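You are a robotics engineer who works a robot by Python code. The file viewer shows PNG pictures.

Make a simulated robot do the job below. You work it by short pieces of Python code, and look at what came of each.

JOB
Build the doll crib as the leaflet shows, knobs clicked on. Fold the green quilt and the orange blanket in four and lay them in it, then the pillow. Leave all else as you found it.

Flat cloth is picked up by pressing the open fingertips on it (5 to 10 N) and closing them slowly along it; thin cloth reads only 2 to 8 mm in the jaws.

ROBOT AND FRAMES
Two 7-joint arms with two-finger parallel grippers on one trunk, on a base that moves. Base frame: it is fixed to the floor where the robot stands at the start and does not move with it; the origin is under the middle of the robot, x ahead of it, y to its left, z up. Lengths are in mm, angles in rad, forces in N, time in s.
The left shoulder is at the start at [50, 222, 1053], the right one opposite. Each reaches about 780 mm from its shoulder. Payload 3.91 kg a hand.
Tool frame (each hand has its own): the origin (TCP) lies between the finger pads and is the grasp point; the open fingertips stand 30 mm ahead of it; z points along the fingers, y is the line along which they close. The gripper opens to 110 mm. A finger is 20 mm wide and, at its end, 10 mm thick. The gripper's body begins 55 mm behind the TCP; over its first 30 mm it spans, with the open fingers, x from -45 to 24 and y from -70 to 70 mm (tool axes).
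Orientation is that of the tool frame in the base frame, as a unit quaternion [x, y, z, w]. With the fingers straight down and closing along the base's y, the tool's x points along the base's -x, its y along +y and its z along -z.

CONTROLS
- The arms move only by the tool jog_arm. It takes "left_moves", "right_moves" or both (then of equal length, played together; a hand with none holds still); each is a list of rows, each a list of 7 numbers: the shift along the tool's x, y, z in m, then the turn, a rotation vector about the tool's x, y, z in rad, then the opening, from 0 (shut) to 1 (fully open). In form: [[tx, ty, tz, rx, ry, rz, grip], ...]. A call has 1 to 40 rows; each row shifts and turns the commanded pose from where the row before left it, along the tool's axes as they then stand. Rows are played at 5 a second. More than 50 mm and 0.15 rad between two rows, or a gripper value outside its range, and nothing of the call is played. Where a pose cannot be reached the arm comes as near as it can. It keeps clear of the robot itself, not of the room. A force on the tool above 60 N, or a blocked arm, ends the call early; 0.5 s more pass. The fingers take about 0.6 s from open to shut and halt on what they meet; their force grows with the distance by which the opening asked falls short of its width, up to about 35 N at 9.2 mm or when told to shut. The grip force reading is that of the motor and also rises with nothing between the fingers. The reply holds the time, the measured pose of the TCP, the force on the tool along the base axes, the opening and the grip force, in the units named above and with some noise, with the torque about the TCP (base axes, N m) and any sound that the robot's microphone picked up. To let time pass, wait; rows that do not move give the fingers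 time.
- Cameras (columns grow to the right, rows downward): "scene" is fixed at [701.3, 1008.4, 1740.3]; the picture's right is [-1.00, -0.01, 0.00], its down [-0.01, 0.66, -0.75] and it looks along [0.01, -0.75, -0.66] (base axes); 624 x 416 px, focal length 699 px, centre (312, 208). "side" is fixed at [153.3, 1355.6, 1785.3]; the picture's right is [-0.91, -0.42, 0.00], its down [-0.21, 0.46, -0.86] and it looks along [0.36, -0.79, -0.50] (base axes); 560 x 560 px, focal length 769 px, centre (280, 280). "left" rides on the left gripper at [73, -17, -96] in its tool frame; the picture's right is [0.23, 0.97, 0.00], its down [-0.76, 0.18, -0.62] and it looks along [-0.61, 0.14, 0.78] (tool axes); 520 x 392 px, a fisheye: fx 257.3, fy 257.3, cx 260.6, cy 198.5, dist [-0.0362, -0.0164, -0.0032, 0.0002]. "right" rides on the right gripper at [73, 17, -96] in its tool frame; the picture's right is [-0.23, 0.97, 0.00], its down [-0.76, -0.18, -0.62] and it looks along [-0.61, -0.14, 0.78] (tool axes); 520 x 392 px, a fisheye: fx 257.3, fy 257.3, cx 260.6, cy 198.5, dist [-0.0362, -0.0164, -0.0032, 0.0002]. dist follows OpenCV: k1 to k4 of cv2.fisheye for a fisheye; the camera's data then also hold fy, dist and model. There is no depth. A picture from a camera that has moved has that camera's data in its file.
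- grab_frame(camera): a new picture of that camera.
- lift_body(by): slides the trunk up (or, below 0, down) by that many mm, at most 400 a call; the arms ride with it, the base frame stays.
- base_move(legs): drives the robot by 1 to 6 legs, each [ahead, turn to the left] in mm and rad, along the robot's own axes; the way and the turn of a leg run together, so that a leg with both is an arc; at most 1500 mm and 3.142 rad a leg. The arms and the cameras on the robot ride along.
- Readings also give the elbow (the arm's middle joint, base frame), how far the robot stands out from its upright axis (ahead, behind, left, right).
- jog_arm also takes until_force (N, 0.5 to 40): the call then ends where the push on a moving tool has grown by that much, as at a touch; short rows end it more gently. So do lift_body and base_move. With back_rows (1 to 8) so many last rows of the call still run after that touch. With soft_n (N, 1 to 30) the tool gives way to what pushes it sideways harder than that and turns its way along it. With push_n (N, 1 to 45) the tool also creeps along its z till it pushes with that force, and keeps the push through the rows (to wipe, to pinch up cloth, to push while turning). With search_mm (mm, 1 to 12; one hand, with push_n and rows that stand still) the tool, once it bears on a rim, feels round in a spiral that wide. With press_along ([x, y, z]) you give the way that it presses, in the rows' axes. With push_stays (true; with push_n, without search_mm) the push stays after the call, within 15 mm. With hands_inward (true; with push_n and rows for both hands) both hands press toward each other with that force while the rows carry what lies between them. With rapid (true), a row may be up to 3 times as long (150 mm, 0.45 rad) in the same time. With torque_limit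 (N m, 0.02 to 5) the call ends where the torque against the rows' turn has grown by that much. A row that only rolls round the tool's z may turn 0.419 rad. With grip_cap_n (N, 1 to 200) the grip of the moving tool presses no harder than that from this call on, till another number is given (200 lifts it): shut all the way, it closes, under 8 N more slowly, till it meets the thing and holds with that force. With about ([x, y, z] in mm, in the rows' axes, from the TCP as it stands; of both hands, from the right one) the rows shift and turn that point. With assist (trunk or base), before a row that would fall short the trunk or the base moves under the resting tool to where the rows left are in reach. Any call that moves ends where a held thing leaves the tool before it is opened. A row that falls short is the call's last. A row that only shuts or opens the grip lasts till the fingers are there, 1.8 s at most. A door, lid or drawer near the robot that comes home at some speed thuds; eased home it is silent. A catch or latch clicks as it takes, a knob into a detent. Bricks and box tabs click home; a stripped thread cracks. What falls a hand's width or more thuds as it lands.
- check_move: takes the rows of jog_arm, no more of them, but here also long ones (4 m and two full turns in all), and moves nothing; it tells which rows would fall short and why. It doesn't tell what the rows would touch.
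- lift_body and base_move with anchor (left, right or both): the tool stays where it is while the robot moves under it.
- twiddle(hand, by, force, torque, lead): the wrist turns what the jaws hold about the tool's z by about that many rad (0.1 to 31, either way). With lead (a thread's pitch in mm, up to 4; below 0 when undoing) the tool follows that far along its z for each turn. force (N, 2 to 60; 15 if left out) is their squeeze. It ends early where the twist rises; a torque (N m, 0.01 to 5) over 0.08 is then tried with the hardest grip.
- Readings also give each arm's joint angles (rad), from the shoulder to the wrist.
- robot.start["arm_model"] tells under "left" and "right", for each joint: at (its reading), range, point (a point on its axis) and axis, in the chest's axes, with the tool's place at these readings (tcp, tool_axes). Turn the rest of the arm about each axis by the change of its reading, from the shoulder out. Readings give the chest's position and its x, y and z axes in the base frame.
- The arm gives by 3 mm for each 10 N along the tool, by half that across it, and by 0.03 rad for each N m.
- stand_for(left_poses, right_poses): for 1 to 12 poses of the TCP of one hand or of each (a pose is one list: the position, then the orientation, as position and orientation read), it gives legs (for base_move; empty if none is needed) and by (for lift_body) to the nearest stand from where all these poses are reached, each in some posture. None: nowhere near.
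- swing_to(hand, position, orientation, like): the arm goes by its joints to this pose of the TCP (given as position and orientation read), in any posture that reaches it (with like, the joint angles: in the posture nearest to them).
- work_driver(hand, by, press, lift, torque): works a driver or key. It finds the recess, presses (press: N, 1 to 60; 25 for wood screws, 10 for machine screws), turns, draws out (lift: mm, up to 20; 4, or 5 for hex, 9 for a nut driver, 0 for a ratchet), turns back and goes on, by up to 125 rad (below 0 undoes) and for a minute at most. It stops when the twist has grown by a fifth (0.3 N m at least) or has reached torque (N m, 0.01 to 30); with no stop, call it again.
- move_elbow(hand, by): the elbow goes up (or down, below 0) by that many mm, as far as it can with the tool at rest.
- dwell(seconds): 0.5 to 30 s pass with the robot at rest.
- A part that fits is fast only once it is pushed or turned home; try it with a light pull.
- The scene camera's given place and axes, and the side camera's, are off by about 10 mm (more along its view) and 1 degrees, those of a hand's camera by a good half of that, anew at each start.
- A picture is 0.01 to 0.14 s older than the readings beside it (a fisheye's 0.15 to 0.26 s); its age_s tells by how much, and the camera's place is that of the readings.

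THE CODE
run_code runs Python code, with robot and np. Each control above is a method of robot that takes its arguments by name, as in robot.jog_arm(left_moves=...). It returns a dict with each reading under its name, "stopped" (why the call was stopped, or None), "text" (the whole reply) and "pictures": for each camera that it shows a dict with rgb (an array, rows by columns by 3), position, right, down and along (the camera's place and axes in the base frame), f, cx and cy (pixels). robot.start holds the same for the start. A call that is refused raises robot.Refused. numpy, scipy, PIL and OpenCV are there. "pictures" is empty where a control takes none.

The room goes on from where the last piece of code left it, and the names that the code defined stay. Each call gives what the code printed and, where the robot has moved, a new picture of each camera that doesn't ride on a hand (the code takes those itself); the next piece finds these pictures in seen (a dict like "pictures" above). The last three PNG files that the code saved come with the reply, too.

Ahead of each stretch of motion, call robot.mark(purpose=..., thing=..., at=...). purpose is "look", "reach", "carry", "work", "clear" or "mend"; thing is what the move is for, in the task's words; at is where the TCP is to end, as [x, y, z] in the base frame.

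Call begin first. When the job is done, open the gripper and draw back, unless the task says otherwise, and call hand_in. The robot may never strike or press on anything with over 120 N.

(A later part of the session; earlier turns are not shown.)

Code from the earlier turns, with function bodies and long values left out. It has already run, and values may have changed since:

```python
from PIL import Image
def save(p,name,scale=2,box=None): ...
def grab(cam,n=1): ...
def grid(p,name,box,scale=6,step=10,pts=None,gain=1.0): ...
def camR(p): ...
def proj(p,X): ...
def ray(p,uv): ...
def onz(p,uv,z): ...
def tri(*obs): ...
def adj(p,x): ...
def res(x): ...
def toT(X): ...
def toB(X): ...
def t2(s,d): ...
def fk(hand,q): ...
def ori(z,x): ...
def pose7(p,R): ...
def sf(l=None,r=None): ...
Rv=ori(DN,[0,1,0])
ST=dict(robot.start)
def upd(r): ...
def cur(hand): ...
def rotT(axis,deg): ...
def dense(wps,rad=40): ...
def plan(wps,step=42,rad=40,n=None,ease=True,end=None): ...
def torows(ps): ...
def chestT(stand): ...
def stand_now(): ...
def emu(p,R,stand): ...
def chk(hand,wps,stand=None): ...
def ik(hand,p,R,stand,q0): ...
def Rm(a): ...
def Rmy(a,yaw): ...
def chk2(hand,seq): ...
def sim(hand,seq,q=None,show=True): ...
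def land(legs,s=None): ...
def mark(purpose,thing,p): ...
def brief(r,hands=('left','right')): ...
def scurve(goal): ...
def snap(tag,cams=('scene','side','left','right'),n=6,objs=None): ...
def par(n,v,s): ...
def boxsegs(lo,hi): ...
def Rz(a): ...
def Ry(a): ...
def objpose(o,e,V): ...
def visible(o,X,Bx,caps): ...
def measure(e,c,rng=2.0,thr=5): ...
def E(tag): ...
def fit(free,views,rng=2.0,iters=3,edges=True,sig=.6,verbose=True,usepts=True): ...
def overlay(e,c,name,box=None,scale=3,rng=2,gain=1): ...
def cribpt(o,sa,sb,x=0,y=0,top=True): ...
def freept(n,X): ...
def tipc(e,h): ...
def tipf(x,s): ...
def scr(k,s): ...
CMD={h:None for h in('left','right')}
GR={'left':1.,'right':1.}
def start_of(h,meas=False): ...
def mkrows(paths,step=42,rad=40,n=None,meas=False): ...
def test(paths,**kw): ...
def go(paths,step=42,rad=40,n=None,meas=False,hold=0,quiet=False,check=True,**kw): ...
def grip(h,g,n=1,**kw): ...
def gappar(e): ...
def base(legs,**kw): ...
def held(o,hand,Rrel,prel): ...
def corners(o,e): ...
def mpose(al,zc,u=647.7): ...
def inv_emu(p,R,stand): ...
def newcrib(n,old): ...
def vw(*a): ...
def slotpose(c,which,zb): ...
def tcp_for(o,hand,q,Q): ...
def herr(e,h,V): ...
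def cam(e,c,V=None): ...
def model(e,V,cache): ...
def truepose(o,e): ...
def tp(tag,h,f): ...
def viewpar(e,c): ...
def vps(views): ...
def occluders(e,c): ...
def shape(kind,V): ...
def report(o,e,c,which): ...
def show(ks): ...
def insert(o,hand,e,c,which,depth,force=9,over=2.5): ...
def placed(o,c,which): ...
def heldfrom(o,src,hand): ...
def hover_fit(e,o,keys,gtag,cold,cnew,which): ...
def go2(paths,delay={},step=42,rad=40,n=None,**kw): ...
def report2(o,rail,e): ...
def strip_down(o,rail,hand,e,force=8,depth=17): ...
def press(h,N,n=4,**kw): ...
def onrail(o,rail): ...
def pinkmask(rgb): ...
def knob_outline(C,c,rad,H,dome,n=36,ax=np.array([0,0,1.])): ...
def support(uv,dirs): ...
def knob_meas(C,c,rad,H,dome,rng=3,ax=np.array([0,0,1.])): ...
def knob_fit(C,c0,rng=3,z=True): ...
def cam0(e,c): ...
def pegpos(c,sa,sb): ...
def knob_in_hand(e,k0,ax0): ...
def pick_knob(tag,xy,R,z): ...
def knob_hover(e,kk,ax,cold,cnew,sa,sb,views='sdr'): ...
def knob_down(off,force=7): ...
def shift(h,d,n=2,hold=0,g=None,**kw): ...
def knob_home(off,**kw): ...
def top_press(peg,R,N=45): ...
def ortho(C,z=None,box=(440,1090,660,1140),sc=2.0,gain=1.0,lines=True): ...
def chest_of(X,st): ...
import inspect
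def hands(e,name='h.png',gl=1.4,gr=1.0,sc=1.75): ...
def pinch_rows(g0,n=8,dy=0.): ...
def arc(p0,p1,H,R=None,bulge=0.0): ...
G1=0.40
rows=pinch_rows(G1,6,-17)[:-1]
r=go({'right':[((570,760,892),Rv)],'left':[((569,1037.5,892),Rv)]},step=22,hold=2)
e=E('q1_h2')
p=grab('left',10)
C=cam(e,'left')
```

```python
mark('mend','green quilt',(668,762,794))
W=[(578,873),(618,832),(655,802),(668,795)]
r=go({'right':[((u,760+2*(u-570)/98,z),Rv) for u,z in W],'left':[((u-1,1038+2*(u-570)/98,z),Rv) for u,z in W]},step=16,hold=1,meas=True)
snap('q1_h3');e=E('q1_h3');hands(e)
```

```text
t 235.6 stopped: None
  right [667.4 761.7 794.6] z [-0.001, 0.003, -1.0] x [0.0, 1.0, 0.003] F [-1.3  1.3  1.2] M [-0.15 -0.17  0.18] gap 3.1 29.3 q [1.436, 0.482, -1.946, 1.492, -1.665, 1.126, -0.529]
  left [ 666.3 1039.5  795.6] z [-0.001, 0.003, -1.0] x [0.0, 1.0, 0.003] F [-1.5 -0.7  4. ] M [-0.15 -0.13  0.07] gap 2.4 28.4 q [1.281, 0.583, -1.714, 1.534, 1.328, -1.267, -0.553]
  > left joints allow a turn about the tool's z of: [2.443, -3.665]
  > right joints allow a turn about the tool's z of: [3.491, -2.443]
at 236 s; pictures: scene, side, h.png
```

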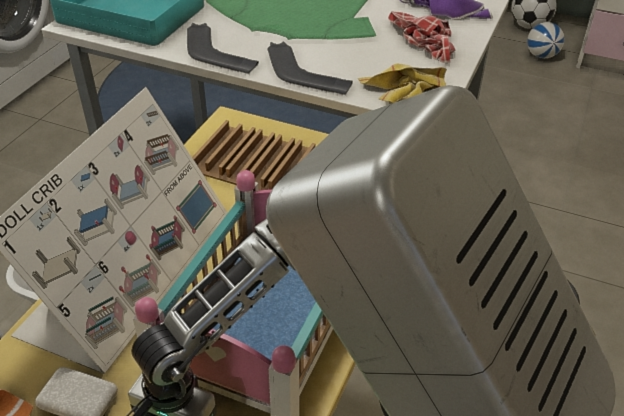

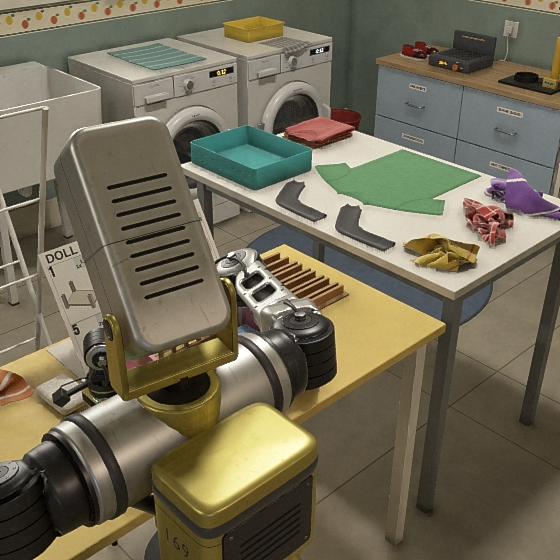

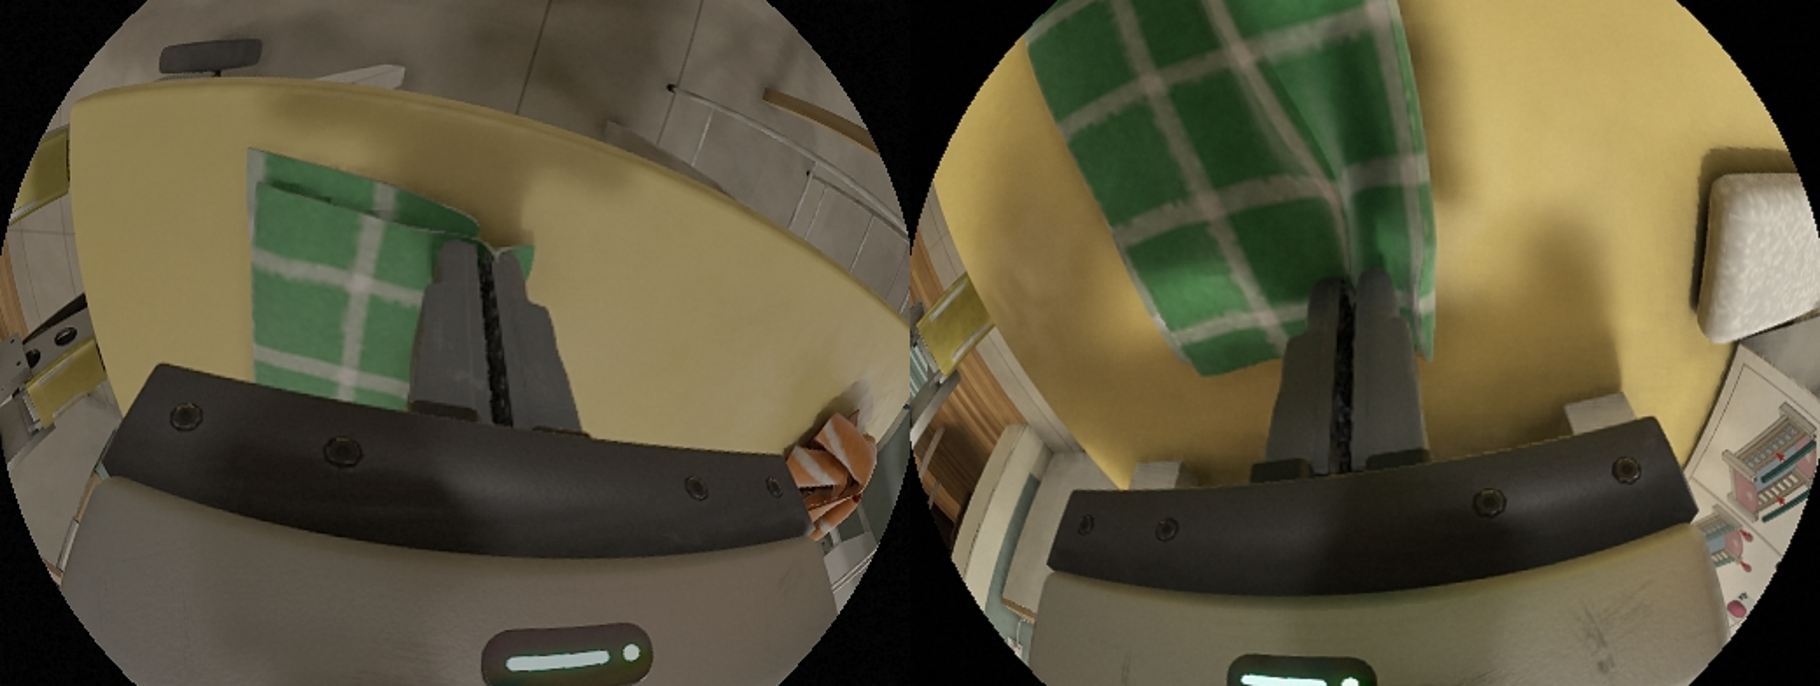

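```python
def unpinch_rows(dz,g1,dy,n=4):
    return [[0,0,dz/1000,0,0,0,0]]+[[0,dy/n/1000,0,0,0,0,float(g)] for g in np.linspace(0.03,g1,n+1)[1:]]
mark('clear','green quilt',(686,762,792))
r=upd(robot.jog_arm(left_moves=unpinch_rows(cur('left')[0][2]-792.2,.41,19),right_moves=unpinch_rows(cur('right')[0][2]-792.2,.41,19)));GR['left']=GR['right']=.41;CMD['left']=CMD['right']=None;brief(r)
snap('q1_h4');e=E('q1_h4');hands(e)
```

```text
t 236.9 stopped: None
  left [ 685.6 1040.   793.8] z [-0.003, 0.002, -1.0] x [-0.002, 1.0, 0.002] F [-0.9  0.6  8.4] M [-0.31  0.26  0.09] gap 45.1 0.6 q [1.278, 0.543, -1.698, 1.431, 1.354, -1.269, -0.621]
  right [686.7 761.3 792.7] z [0.001, 0.002, -1.0] x [0.0, 1.0, 0.002] F [-1.7  0.6  1.6] M [-0.23 -0.01  0.07] gap 45.4 0.1 q [1.422, 0.445, -1.929, 1.389, -1.634, 1.133, -0.6]
  > left joints allow a turn about the tool's z of: [2.269, -3.665]
  > right joints allow a turn about the tool's z of: [3.665, -2.269]
at 237 s; pictures: scene, side, h.png
```

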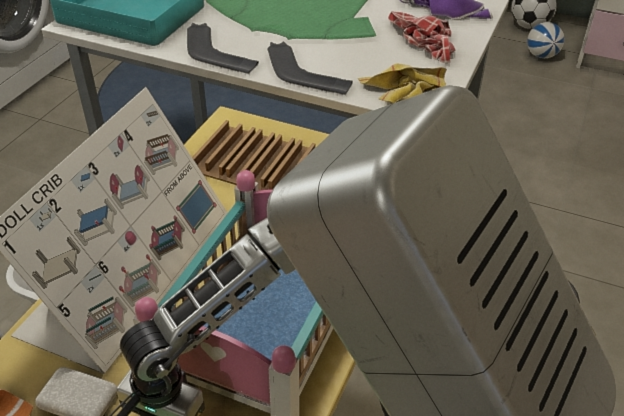

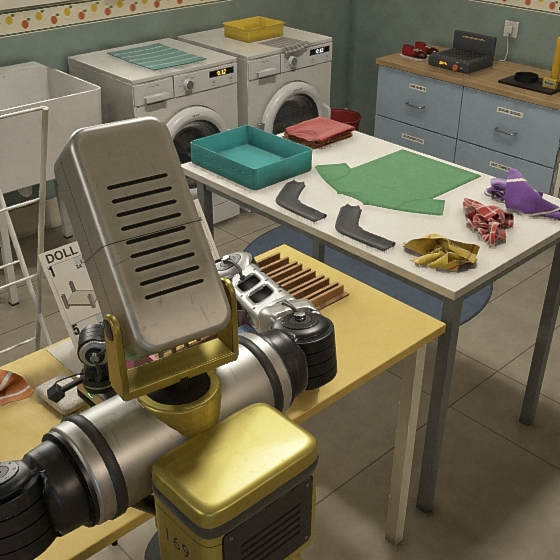

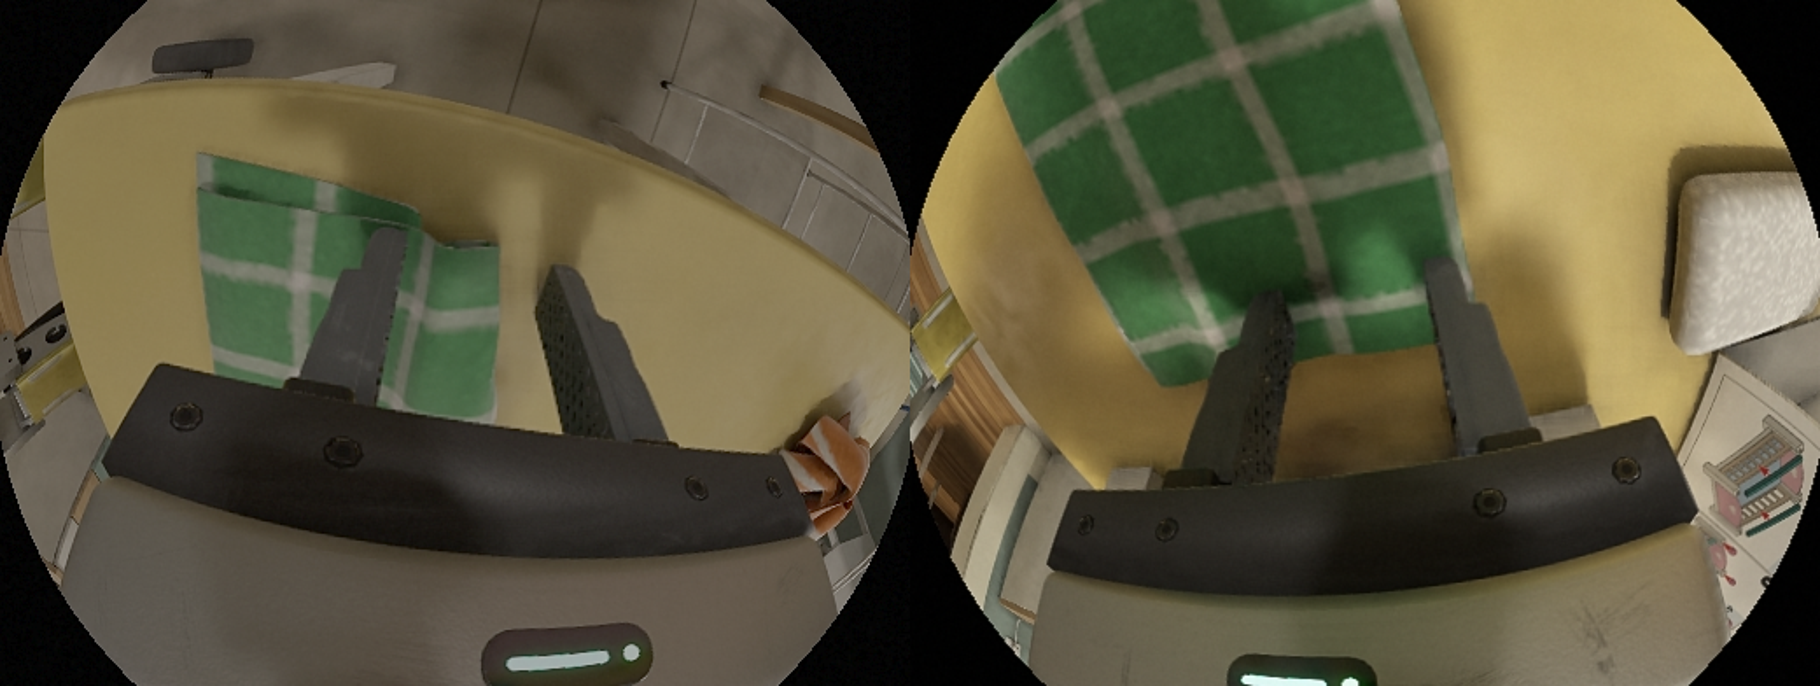

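```python
def tipose(tip,R): return (np.array(tip,float)-R[:,2]*30,R)
def RL(a): return ori([-np.sin(np.radians(a)),0,-np.cos(np.radians(a))],[1,0,0])   # far hand, camera away from the robot
def RR(a): return ori([np.sin(np.radians(a)),0,-np.cos(np.radians(a))],[-1,0,0])    # near hand, camera toward the robot
def chkb(seqL,seqR):
    out={}
    for h,seq in(('left',seqL),('right',seqR)):
        p,R=cur(h);ps=[(p,R,.41)]
        for w in seq:
            a,b=(np.array(w[0],float),w[1]) if len(w)<3 or w[2] is None else emu(w[0],w[1],w[2]);ps.append((a,b,.41))
        out[h+'_moves']=torows(ps)
    return robot.check_move(**out)['text']
S2=(205,580,0,1154.3)
for a in (0,4,8,12):
    L=[((700,1010,880),RL(a))]+[tipose((702,900,z),RL(a)) for z in(850,762,1130)]+[tipose((702,v,z),RL(a))+(S2,) for v,z in((630,1130),(630,975),(480,832))]
    R_=[((610,790,880),RR(a))]+[tipose((594,900,z),RR(a)) for z in(850,762,1130)]+[tipose((594,v,z),RR(a))+(S2,) for v,z in((630,1130),(630,975),(480,832))]
    print(a,chkb(L,R_))
```

```text
0 every row is in reach
4 every row is in reach
8 every row is in reach
12 left hand would fall short: row 7 (row 7: joint 2 at its end (1 is at the shoulder); short by 22.0 mm and 0.0 rad; no clear posture reaches the last pose from here; it does with the base 100.0 mm ahead and 0.0 to the left and the trunk moved by -150.0; with assist the robot looks for a place from which the rows are in reach)
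at 237 s; pictures: scene, side
```

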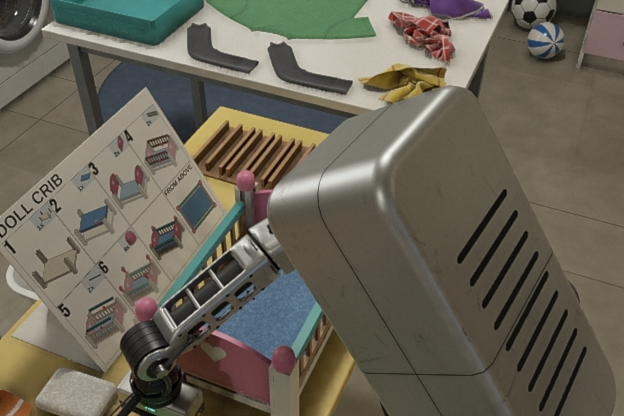

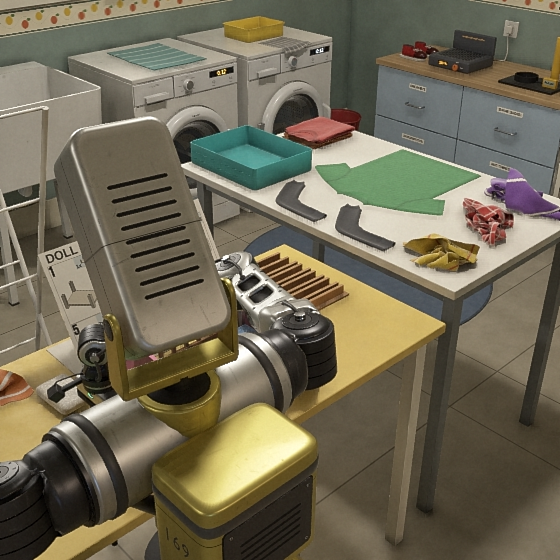

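```python
for a,d in ((0,108),(0,100),(0,90),(0,70),(6,108),(6,90),(6,75),(6,60)):
    L=[((700,1010,880),RL(a))]+[tipose((648+d/2,900,z),RL(a)) for z in(850,762)]
    R_=[((610,790,880),RR(a))]+[tipose((648-d/2,900,z),RR(a)) for z in(850,762)]
    print(a,d,chkb(L,R_)[:230])
A=[ortho(cam(e,'left'),z=763,box=(540,760,950,1100),sc=4,gain=1.5),ortho(cam(e,'right'),z=763,box=(540,760,710,860),sc=4)]
Image.fromarray(np.concatenate(A,1)).save('o.png')
```

```text
0 108 every row is in reach
0 100 every row is in reach
0 90 every row is in reach
0 70 every row is in reach
6 108 every row is in reach
6 90 every row is in reach
6 75 every row is in reach
6 60 every row is in reach
at 237 s; pictures: scene, side, o.png
```

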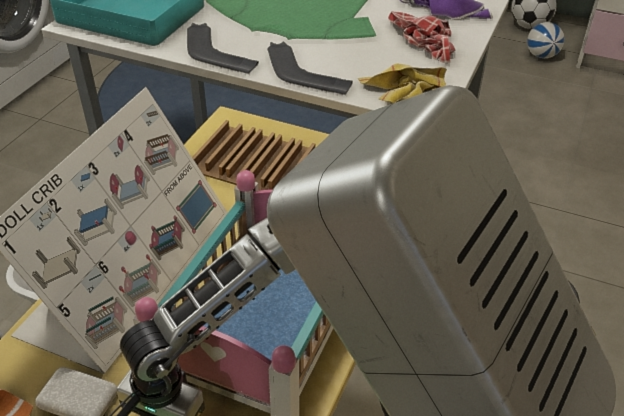

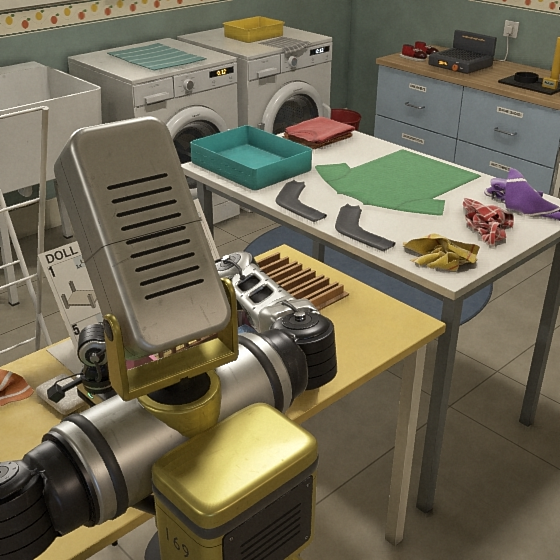

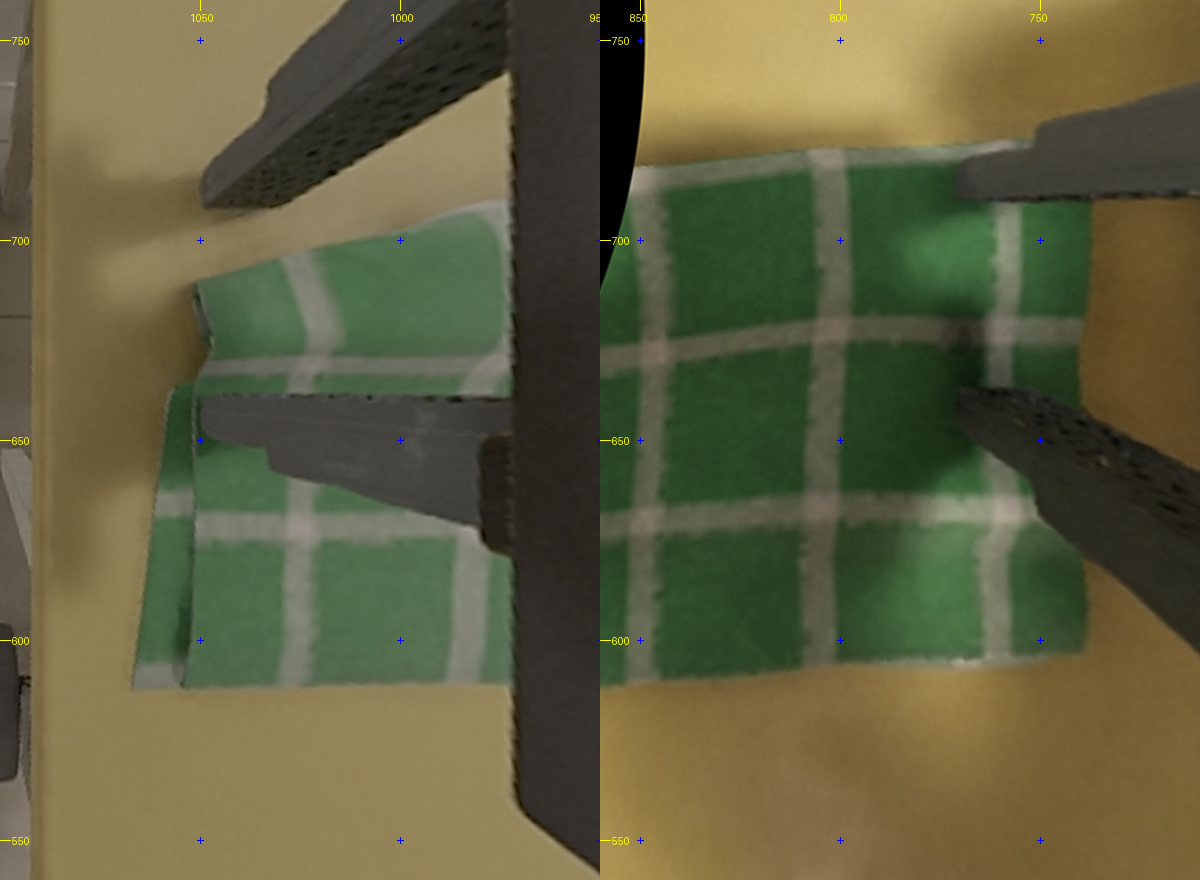

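```python
AL=8
for h in('left','right'): p,R=cur(h);CMD[h]=(p-[0,0,1.5 if h=='left' else 0],R)
pl,pr=cur('left')[0],cur('right')[0]
mark('reach','green quilt',(597,900,792))
r=go({'left':[(pl+[0,0,22],Rv),(pl+[8,-12,58],rotT([0,0,1],-22)@Rv),tipose((712,965,850),RL(AL))],
      'right':[(pr+[0,0,22],Rv),(pr+[-18,14,58],rotT([0,0,1],22)@Rv),tipose((592,835,850),RR(AL))]},step=40,rad=8,hold=1) if False else None
rows,PS=mkrows({'left':[(pl+[0,0,22],Rv),(pl+[8,-12,58],rotT([0,0,1],-22)@Rv),tipose((712,965,850),RL(AL))],
      'right':[(pr+[0,0,22],Rv),(pr+[-18,14,58],rotT([0,0,1],22)@Rv),tipose((592,835,850),RR(AL))]})
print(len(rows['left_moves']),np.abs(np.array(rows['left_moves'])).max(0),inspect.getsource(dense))
```

```text
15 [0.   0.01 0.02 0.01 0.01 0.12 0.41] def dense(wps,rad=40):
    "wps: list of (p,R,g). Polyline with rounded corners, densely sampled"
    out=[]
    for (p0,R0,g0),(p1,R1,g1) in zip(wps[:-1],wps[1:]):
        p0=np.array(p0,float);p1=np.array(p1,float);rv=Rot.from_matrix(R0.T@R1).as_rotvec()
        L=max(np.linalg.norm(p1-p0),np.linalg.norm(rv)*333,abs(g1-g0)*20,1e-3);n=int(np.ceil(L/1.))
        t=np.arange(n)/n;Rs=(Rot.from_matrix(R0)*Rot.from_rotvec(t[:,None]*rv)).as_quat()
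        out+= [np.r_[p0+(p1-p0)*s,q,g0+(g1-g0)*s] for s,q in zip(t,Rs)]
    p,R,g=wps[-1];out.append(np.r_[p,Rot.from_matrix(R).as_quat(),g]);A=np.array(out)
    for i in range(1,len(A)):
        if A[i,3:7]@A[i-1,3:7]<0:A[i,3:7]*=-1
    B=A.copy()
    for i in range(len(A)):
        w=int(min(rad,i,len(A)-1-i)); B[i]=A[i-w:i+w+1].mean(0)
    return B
at 237 s; pictures: none, as the robot has not moved
```

```python
r=go({'left':[(pl+[0,0,22],Rv),(pl+[8,-12,58],rotT([0,0,1],-22)@Rv),tipose((712,965,850),RL(AL))],
      'right':[(pr+[0,0,22],Rv),(pr+[-18,14,58],rotT([0,0,1],22)@Rv),tipose((592,835,850),RR(AL))]},step=44,rad=15,hold=1)
print(toT(ST['left_elbow']),toT(ST['right_elbow']))
snap('q2_pre');e=E('q2_pre');hands(e)
bx=(540,770,710,1100)
Image.fromarray(np.concatenate([ortho(cam(e,'left'),z=764,box=bx,sc=2.6,gain=1.5),ortho(cam(e,'right'),z=764,box=bx,sc=2.6)],0)).save('o.png')
```

```text
t 240.2 stopped: None
  left [716.2 965.1 879.2] z [-0.141, 0.001, -0.99] x [0.99, -0.005, -0.141] F [0.1 0.1 1. ] M [-0.02  0.16 -0.1 ] gap 44.9 0.1 q [1.424, 0.267, -1.625, 1.129, 1.59, -1.518, -2.274]
  right [588.8 834.9 879.5] z [0.14, 0.001, -0.99] x [-0.99, 0.001, -0.14] F [ 0.1  0.2 -0.6] M [-0.03 -0.02 -0.03] gap 45.4 0.0 q [1.655, 0.412, -1.962, 1.957, -1.785, 1.208, -1.557]
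  > left joints allow a turn about the tool's z of: [0.698, -5.236]
  > right joints allow a turn about the tool's z of: [4.712, -1.396]
[ 546.25 1172.48 1110.  ] [ 530.81  565.9  1170.  ]
at 240 s; pictures: scene, side, h.png, o.png
```

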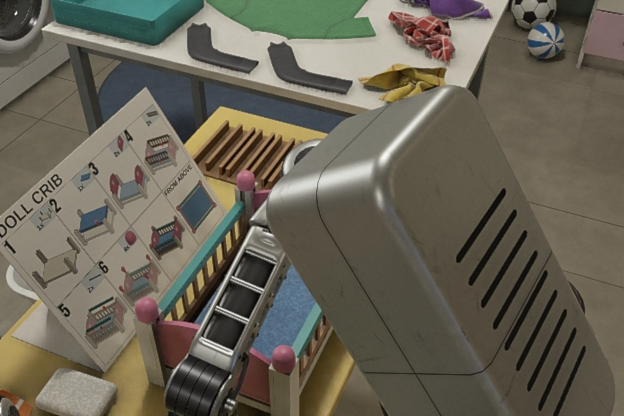

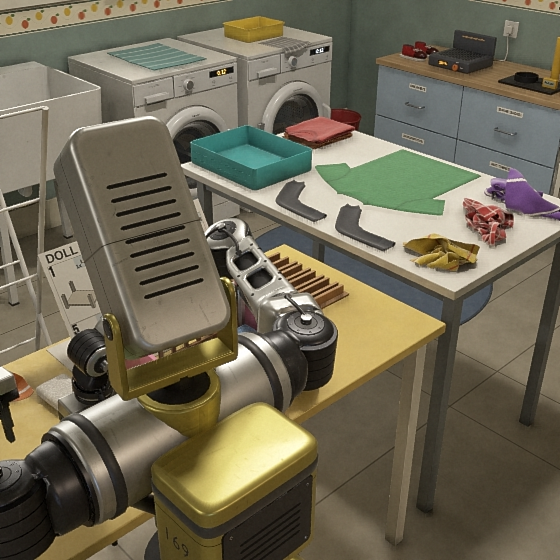

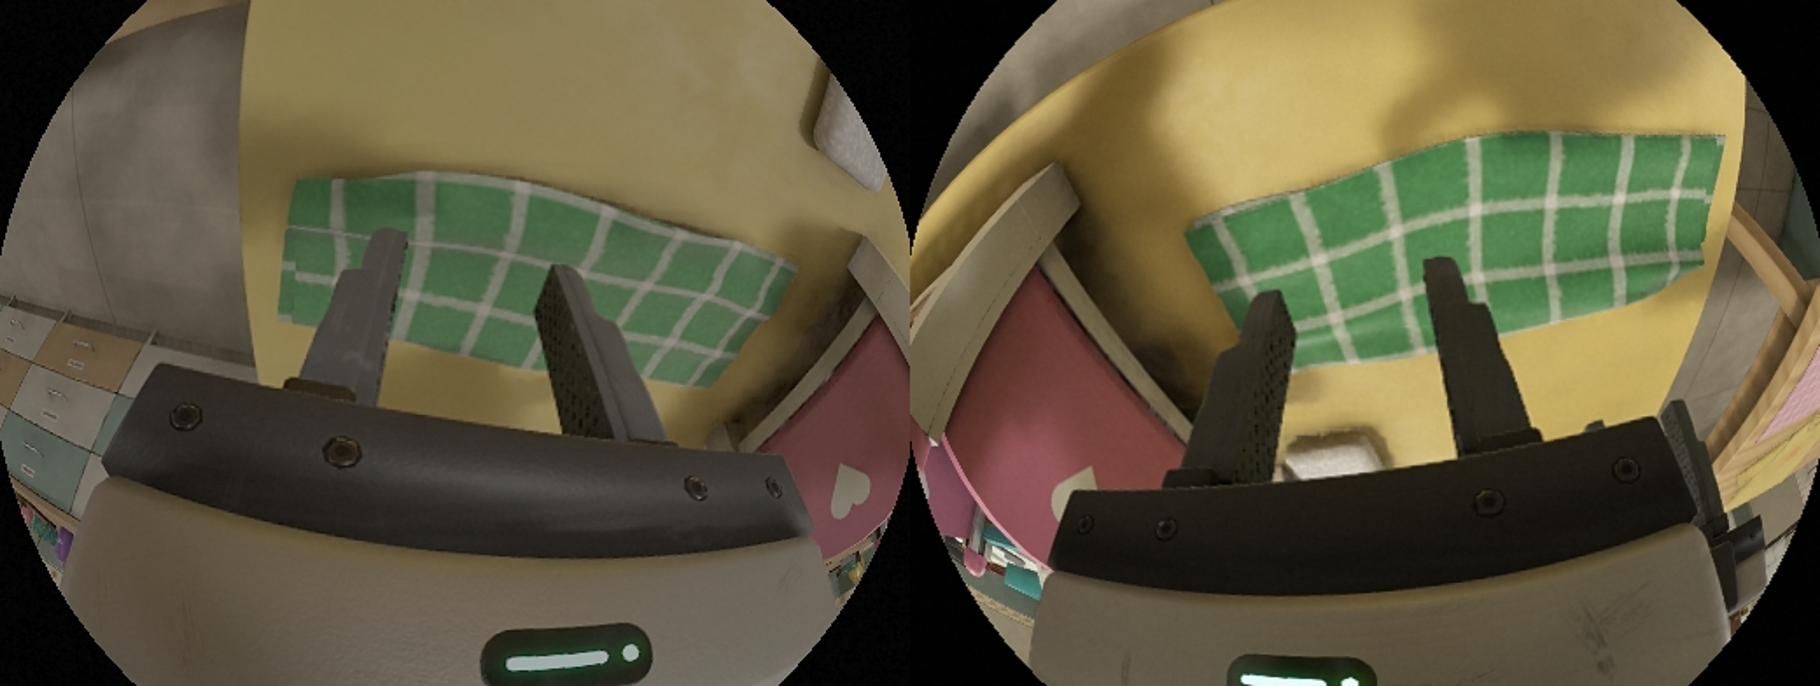

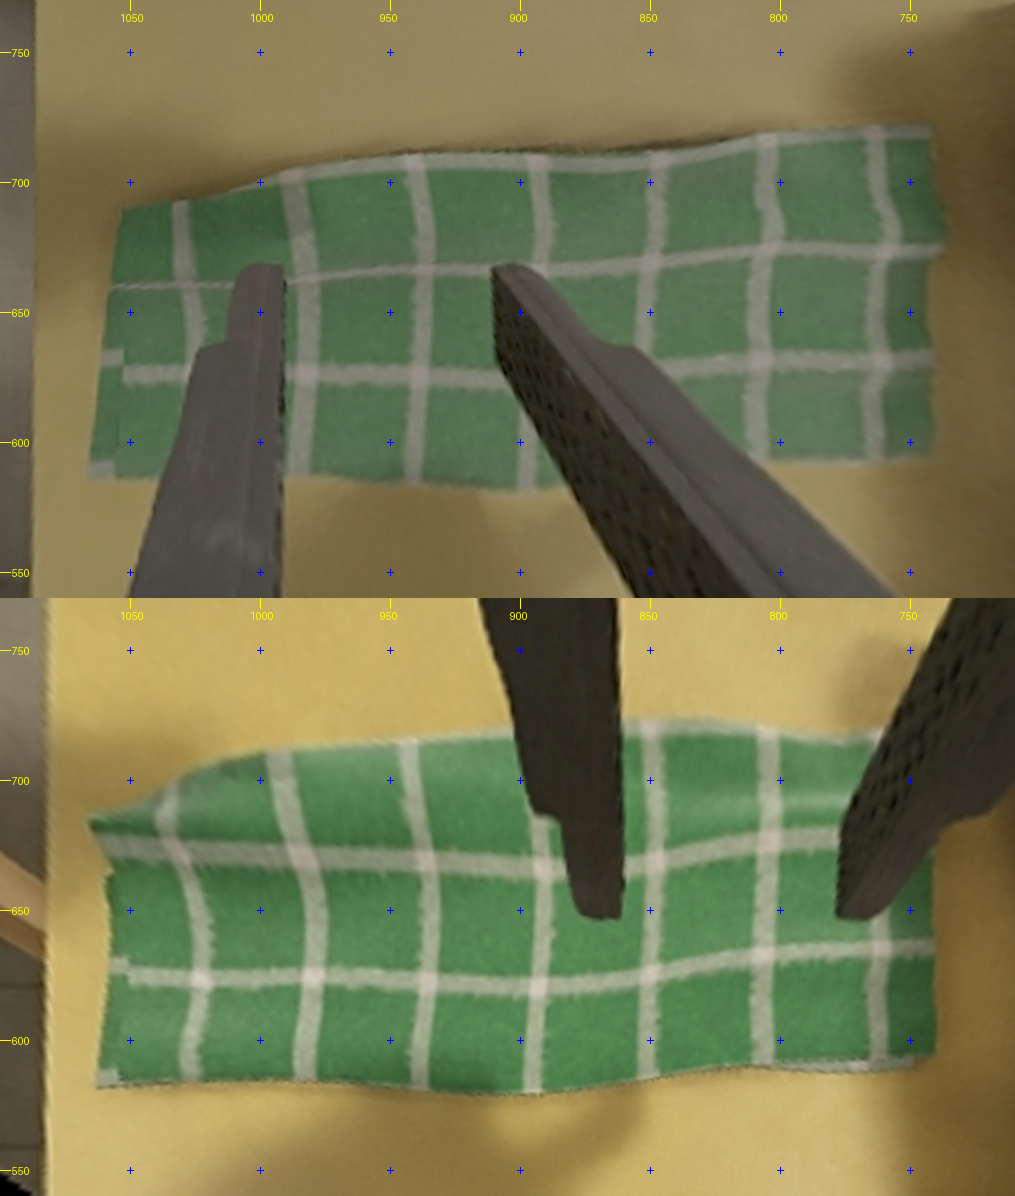

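```python
r=go({'left':[tipose((697,905,812),RL(AL)),tipose((694,898.5,790),RL(AL)),tipose((693.5,898.5,767),RL(AL))],
      'right':[tipose((597,893,812),RR(AL)),tipose((599,899.5,790),RR(AL)),tipose((599.5,899.5,767),RR(AL))]},step=22,rad=15,meas=True)
print(toT(ST['left_elbow']),toT(ST['right_elbow']))
G1=GR['left']
r=upd(robot.jog_arm(left_moves=[[0,0,0,0,0,0,G1]]*6,right_moves=[[0,0,0,0,0,0,G1]]*6,push_n=9));CMD['left']=CMD['right']=None;brief(r)
snap('q2_touch');e=E('q2_touch');hands(e)
```

```text
t 242.0 stopped: None
  left [698.6 898.6 796.2] z [-0.14, 0.001, -0.99] x [0.99, -0.001, -0.14] F [ 0.1 -0.4  3.4] M [-0.06 -0.04  0.19] gap 44.9 0.1 q [1.279, 0.04, -1.688, 0.908, 1.527, -1.382, -2.251]
  right [595.1 899.8 796.5] z [0.14, 0.001, -0.99] x [-0.99, 0.001, -0.14] F [-0.6 -1.   1. ] M [-0.05 -0.02  0.17] gap 45.4 0.0 q [1.456, 0.154, -2.014, 1.658, -1.894, 1.127, -1.515]
  > left joints allow a turn about the tool's z of: [0.698, -5.236]
  > right joints allow a turn about the tool's z of: [5.236, -1.571]
[ 542.01 1105.98 1066.  ] [ 545.58  641.01 1112.  ]
t 243.4 stopped: None
  left [698.  898.5 793.2] z [-0.134, -0.002, -0.991] x [0.991, 0.003, -0.134] F [-0.2  2.   7.7] M [-0.11  0.01  0.11] gap 44.6 0.0 q [1.271, 0.042, -1.688, 0.909, 1.518, -1.37, -2.246]
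  right [595.4 900.1 793. ] z [0.14, 0.001, -0.99] x [-0.99, 0.001, -0.14] F [-1.4 -1.1  9.6] M [-0.06  0.09  0.11] gap 45.4 0.1 q [1.447, 0.15, -2.018, 1.646, -1.899, 1.122, -1.52]
  > left joints allow a turn about the tool's z of: [0.698, -5.236]
  > right joints allow a turn about the tool's z of: [5.236, -1.571]
at 243 s; pictures: scene, side, h.png
```

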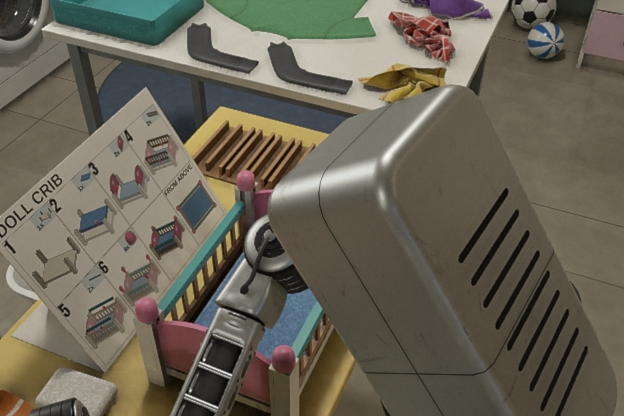

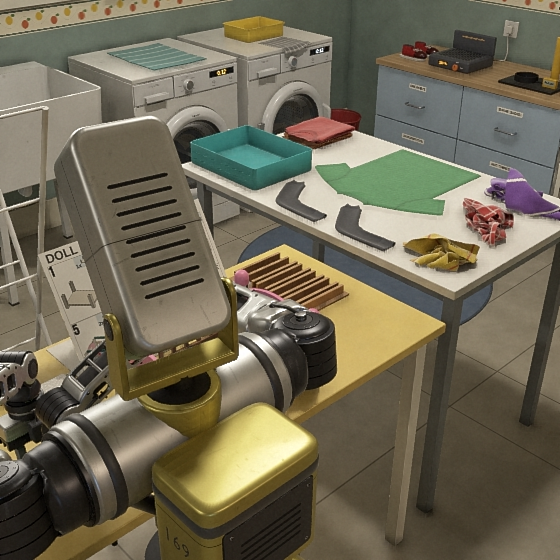

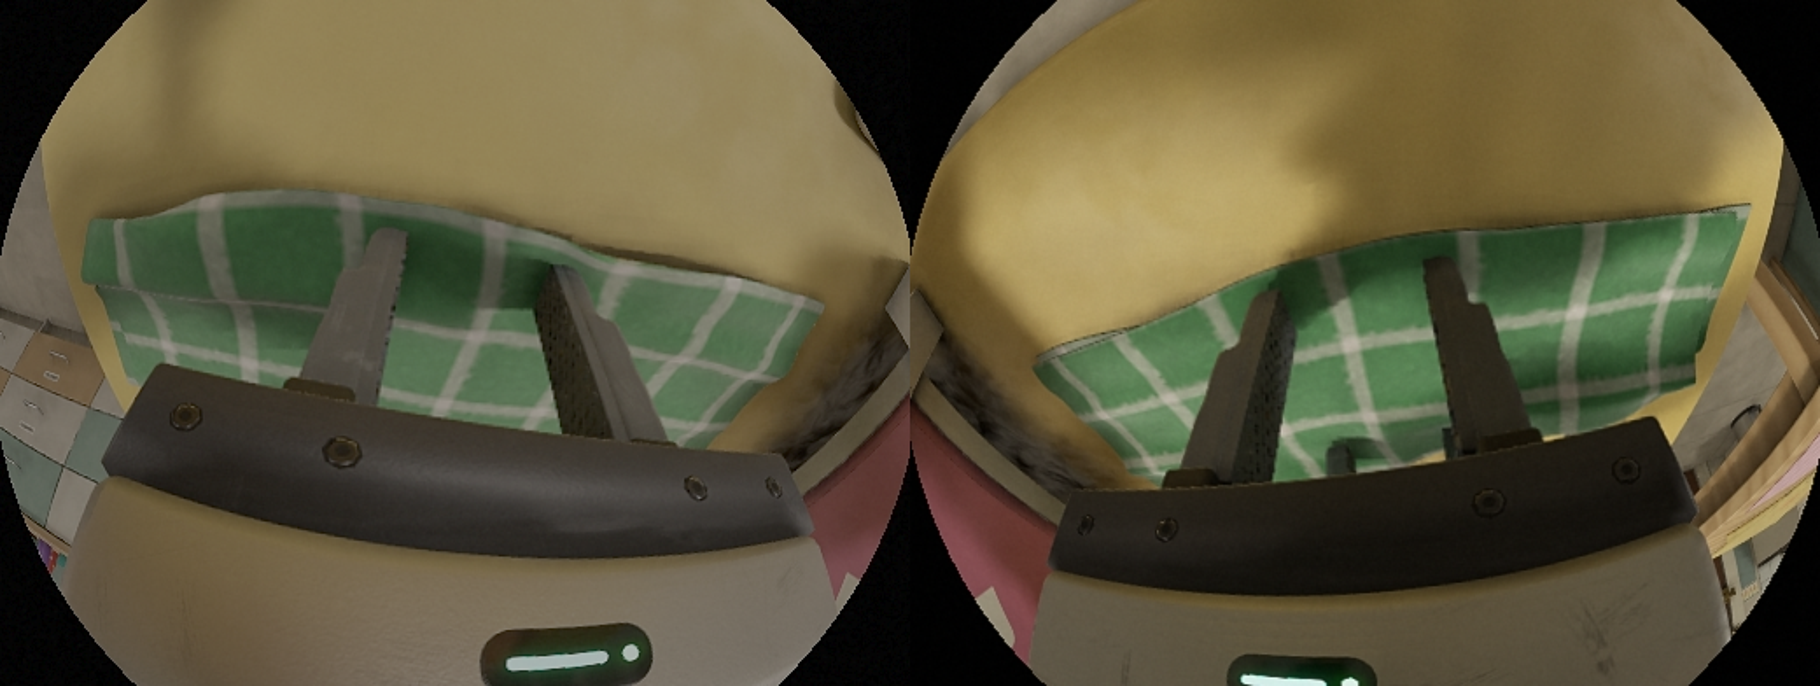

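```python
mark('work','green quilt',(595,900,793))
rows=pinch_rows(G1,6,0)[:-1]
r=upd(robot.jog_arm(left_moves=rows,right_moves=rows,push_n=9.5));GR['left']=GR['right']=0;brief(r)
snap('q2_pinch');e=E('q2_pinch');hands(e)
```

```text
t 246.2 stopped: None
  left [698.  898.4 792.9] z [-0.132, -0.001, -0.991] x [0.991, 0.001, -0.132] F [ 0.6 -0.6 10.4] M [ 0.05  0.12 -0.03] gap 2.4 23.0 q [1.269, 0.044, -1.686, 0.911, 1.515, -1.37, -2.248]
  right [596.2 901.  793.2] z [0.144, 0.004, -0.99] x [-0.99, -0.001, -0.144] F [0.3 1.6 9.3] M [-0.17  0.02  0.11] gap 6.5 21.4 q [1.447, 0.147, -2.018, 1.644, -1.902, 1.121, -1.52]
  > left joints allow a turn about the tool's z of: [0.698, -5.236]
  > right joints allow a turn about the tool's z of: [5.236, -1.571]
at 246 s; pictures: scene, side, h.png
```

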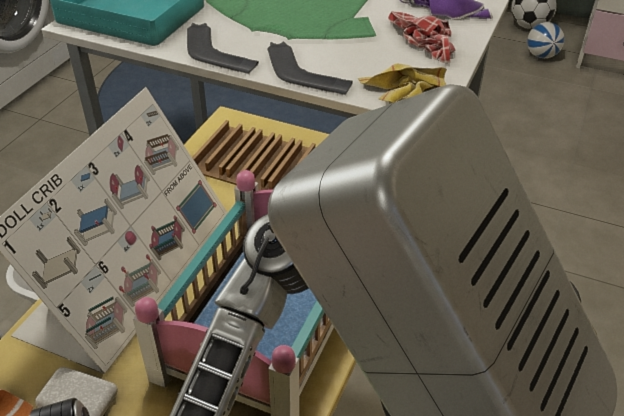

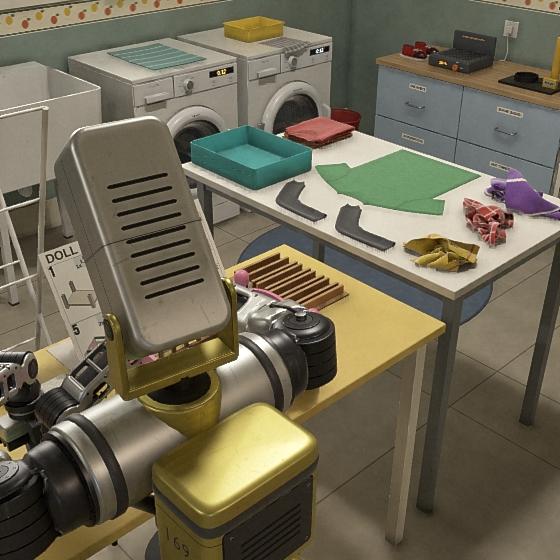

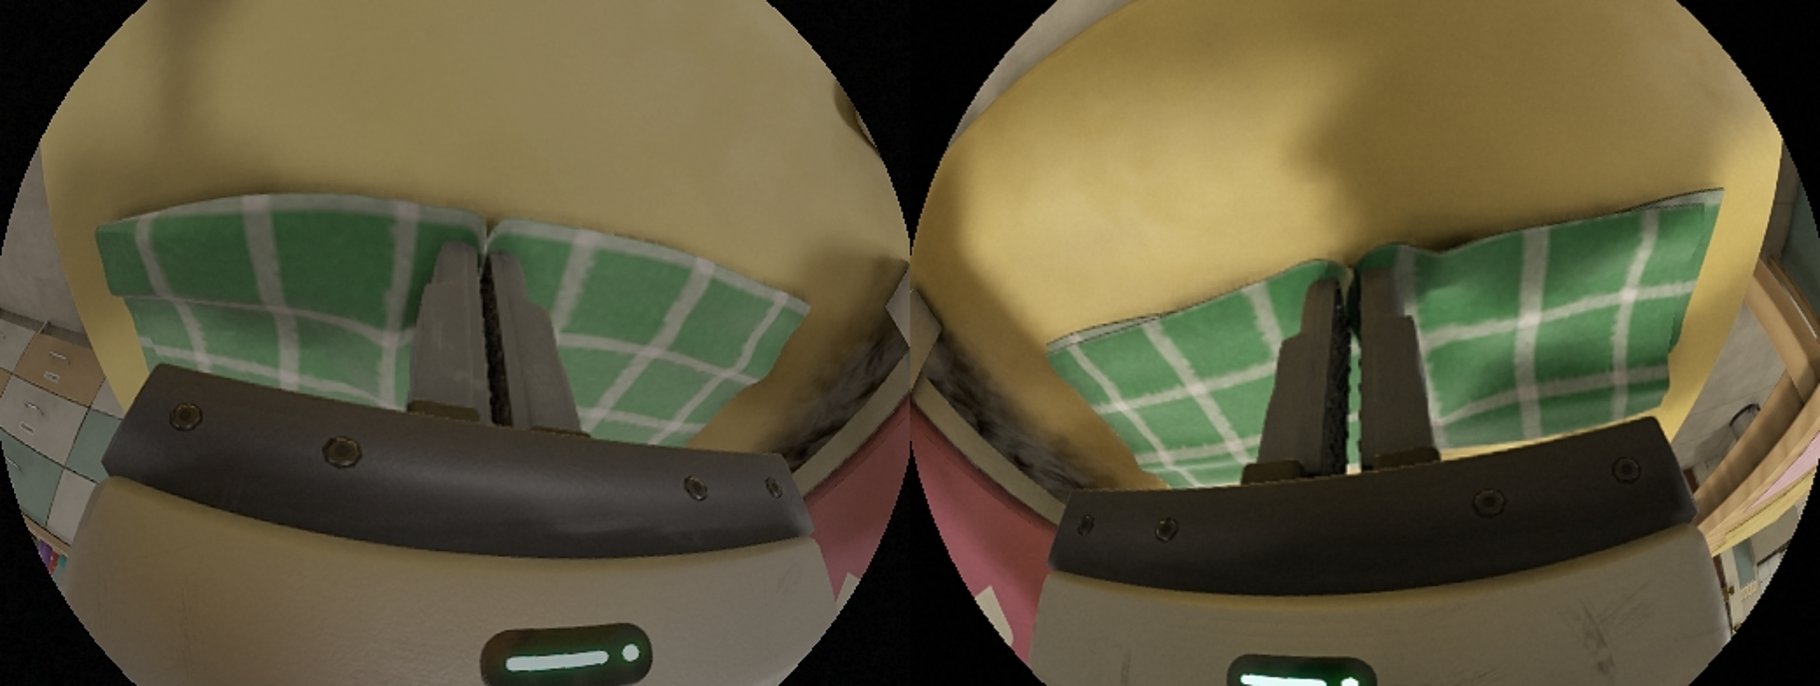

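```python
for h in('left','right'): p,R=cur(h);CMD[h]=(p-[0,0,3],R)
mark('carry','green quilt',(596,900,1150))
r=go({'left':[((698,899,1150),RL(AL))],'right':[((596,900,1150),RR(AL))]},step=26,hold=2)
print(toT(ST['left_elbow']),toT(ST['right_elbow']))
snap('q2_up');e=E('q2_up');hands(e)
```

```text
t 249.8 stopped: None
  left [ 698.7  898.5 1149.8] z [-0.141, 0.005, -0.99] x [0.99, 0.002, -0.141] F [0.9 0.  0.7] M [ 0.01  0.13 -0.11] gap 2.4 23.0 q [1.93, 0.024, -1.541, 0.864, 1.939, -1.92, -2.217]
  right [ 598.6  900.  1148.4] z [0.133, -0.002, -0.991] x [-0.991, -0.001, -0.133] F [-0.4  0.3 -0.7] M [-0.17 -0.12 -0.09] gap 4.1 12.6 q [2.04, 0.225, -1.511, 1.613, -1.236, 1.688, -1.737]
  > left joints allow a turn about the tool's z of: [0.698, -5.411]
  > right joints allow a turn about the tool's z of: [1.571, -1.222]
[ 535.73 1100.18 1259.  ] [ 513.58  621.5  1289.  ]
at 250 s; pictures: scene, side, h.png
```

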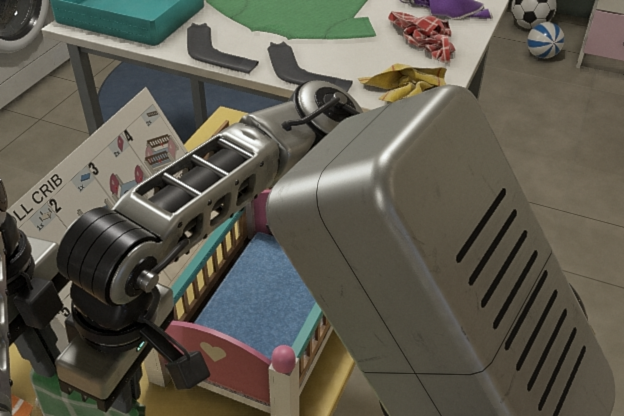

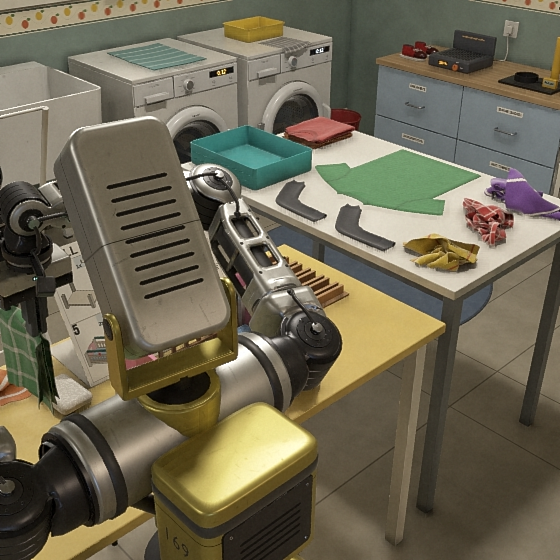

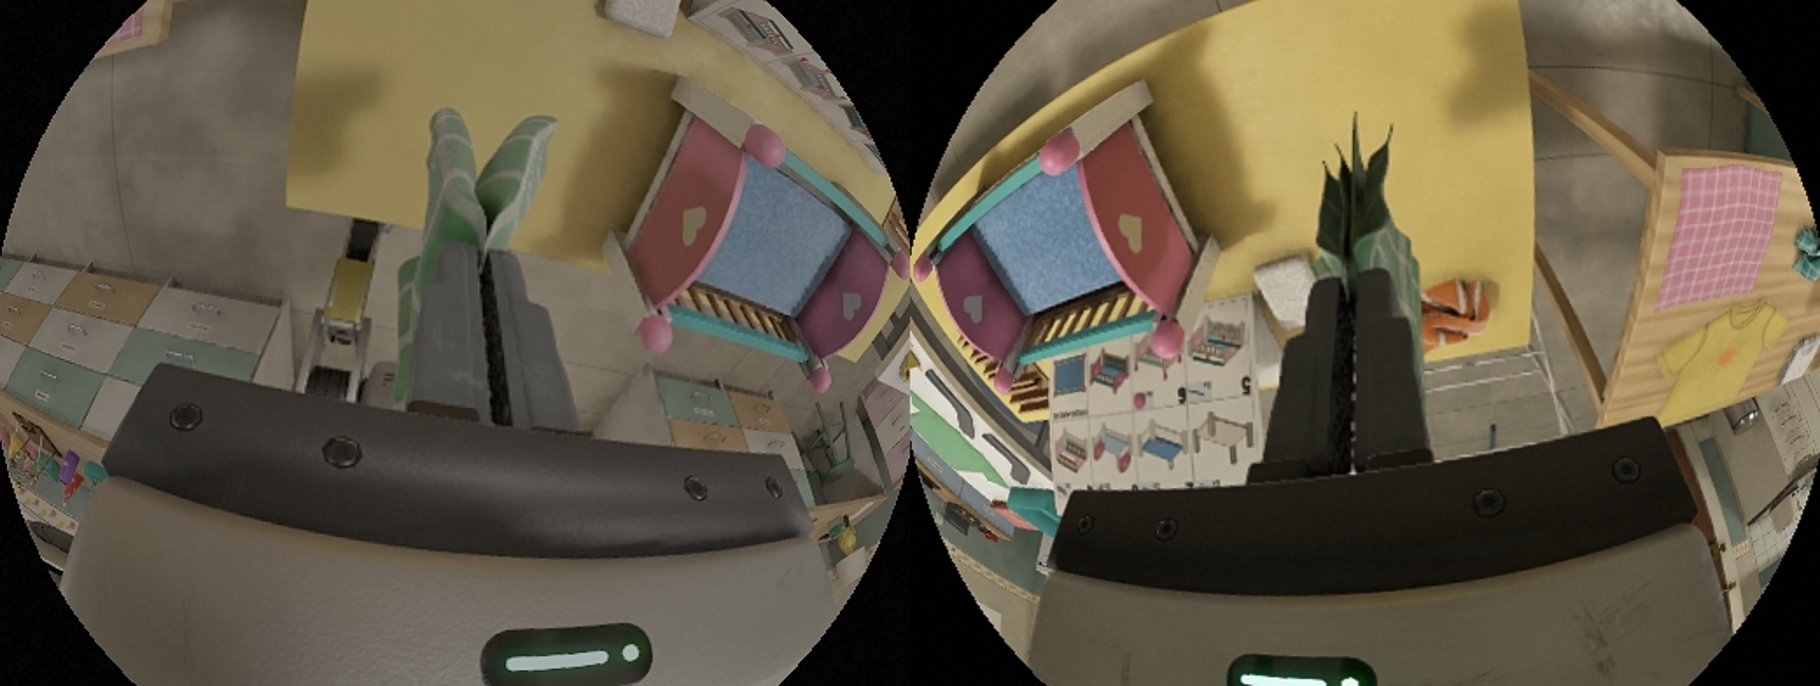

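```python
for S2 in ((208,550,0,1154.3),(208,565,0,1154.3)):
    L=[tipose((696,v,z),RL(AL))+(S2,) for v,z in((630,1100),(630,975),(480,832),(445,835),(445,1000))]
    R_=[tipose((600,v,z),RR(AL))+(S2,) for v,z in((630,1100),(630,975),(480,832),(445,835),(445,1000))]
    print(S2,chkb(L,R_))
save(e['pics']['side'],'d.png',6,(0,260,120,430))
r=grip('right',0,1,grip_cap_n=30)
```

```text
(208, 550, 0, 1154.3) every row is in reach
(208, 565, 0, 1154.3) left hand would fall short: row 4, 5 (row 4: joint 2 at its end (1 is at the shoulder); short by 11.0 mm and 0.0 rad; no clear posture reaches the last pose from here; it does with the base 200.0 mm ahead and 0.0 to the left; it does with the tool turned by [-0.471, 0.192, 0.07] rad about the base axes; with assist the robot looks for a place from which the rows are in reach)
t 250.8 stopped: None
  right [ 598.5  900.1 1147.8] z [0.132, -0.0, -0.991] x [-0.991, -0.003, -0.132] F [-0.4  0.2 -0.7] M [-0.15 -0.1  -0.08] gap 3.6 34.9 q [2.04, 0.225, -1.511, 1.614, -1.236, 1.686, -1.737]
  > right joints allow a turn about the tool's z of: [1.571, -1.222]
at 251 s; pictures: scene, side, d.png
```

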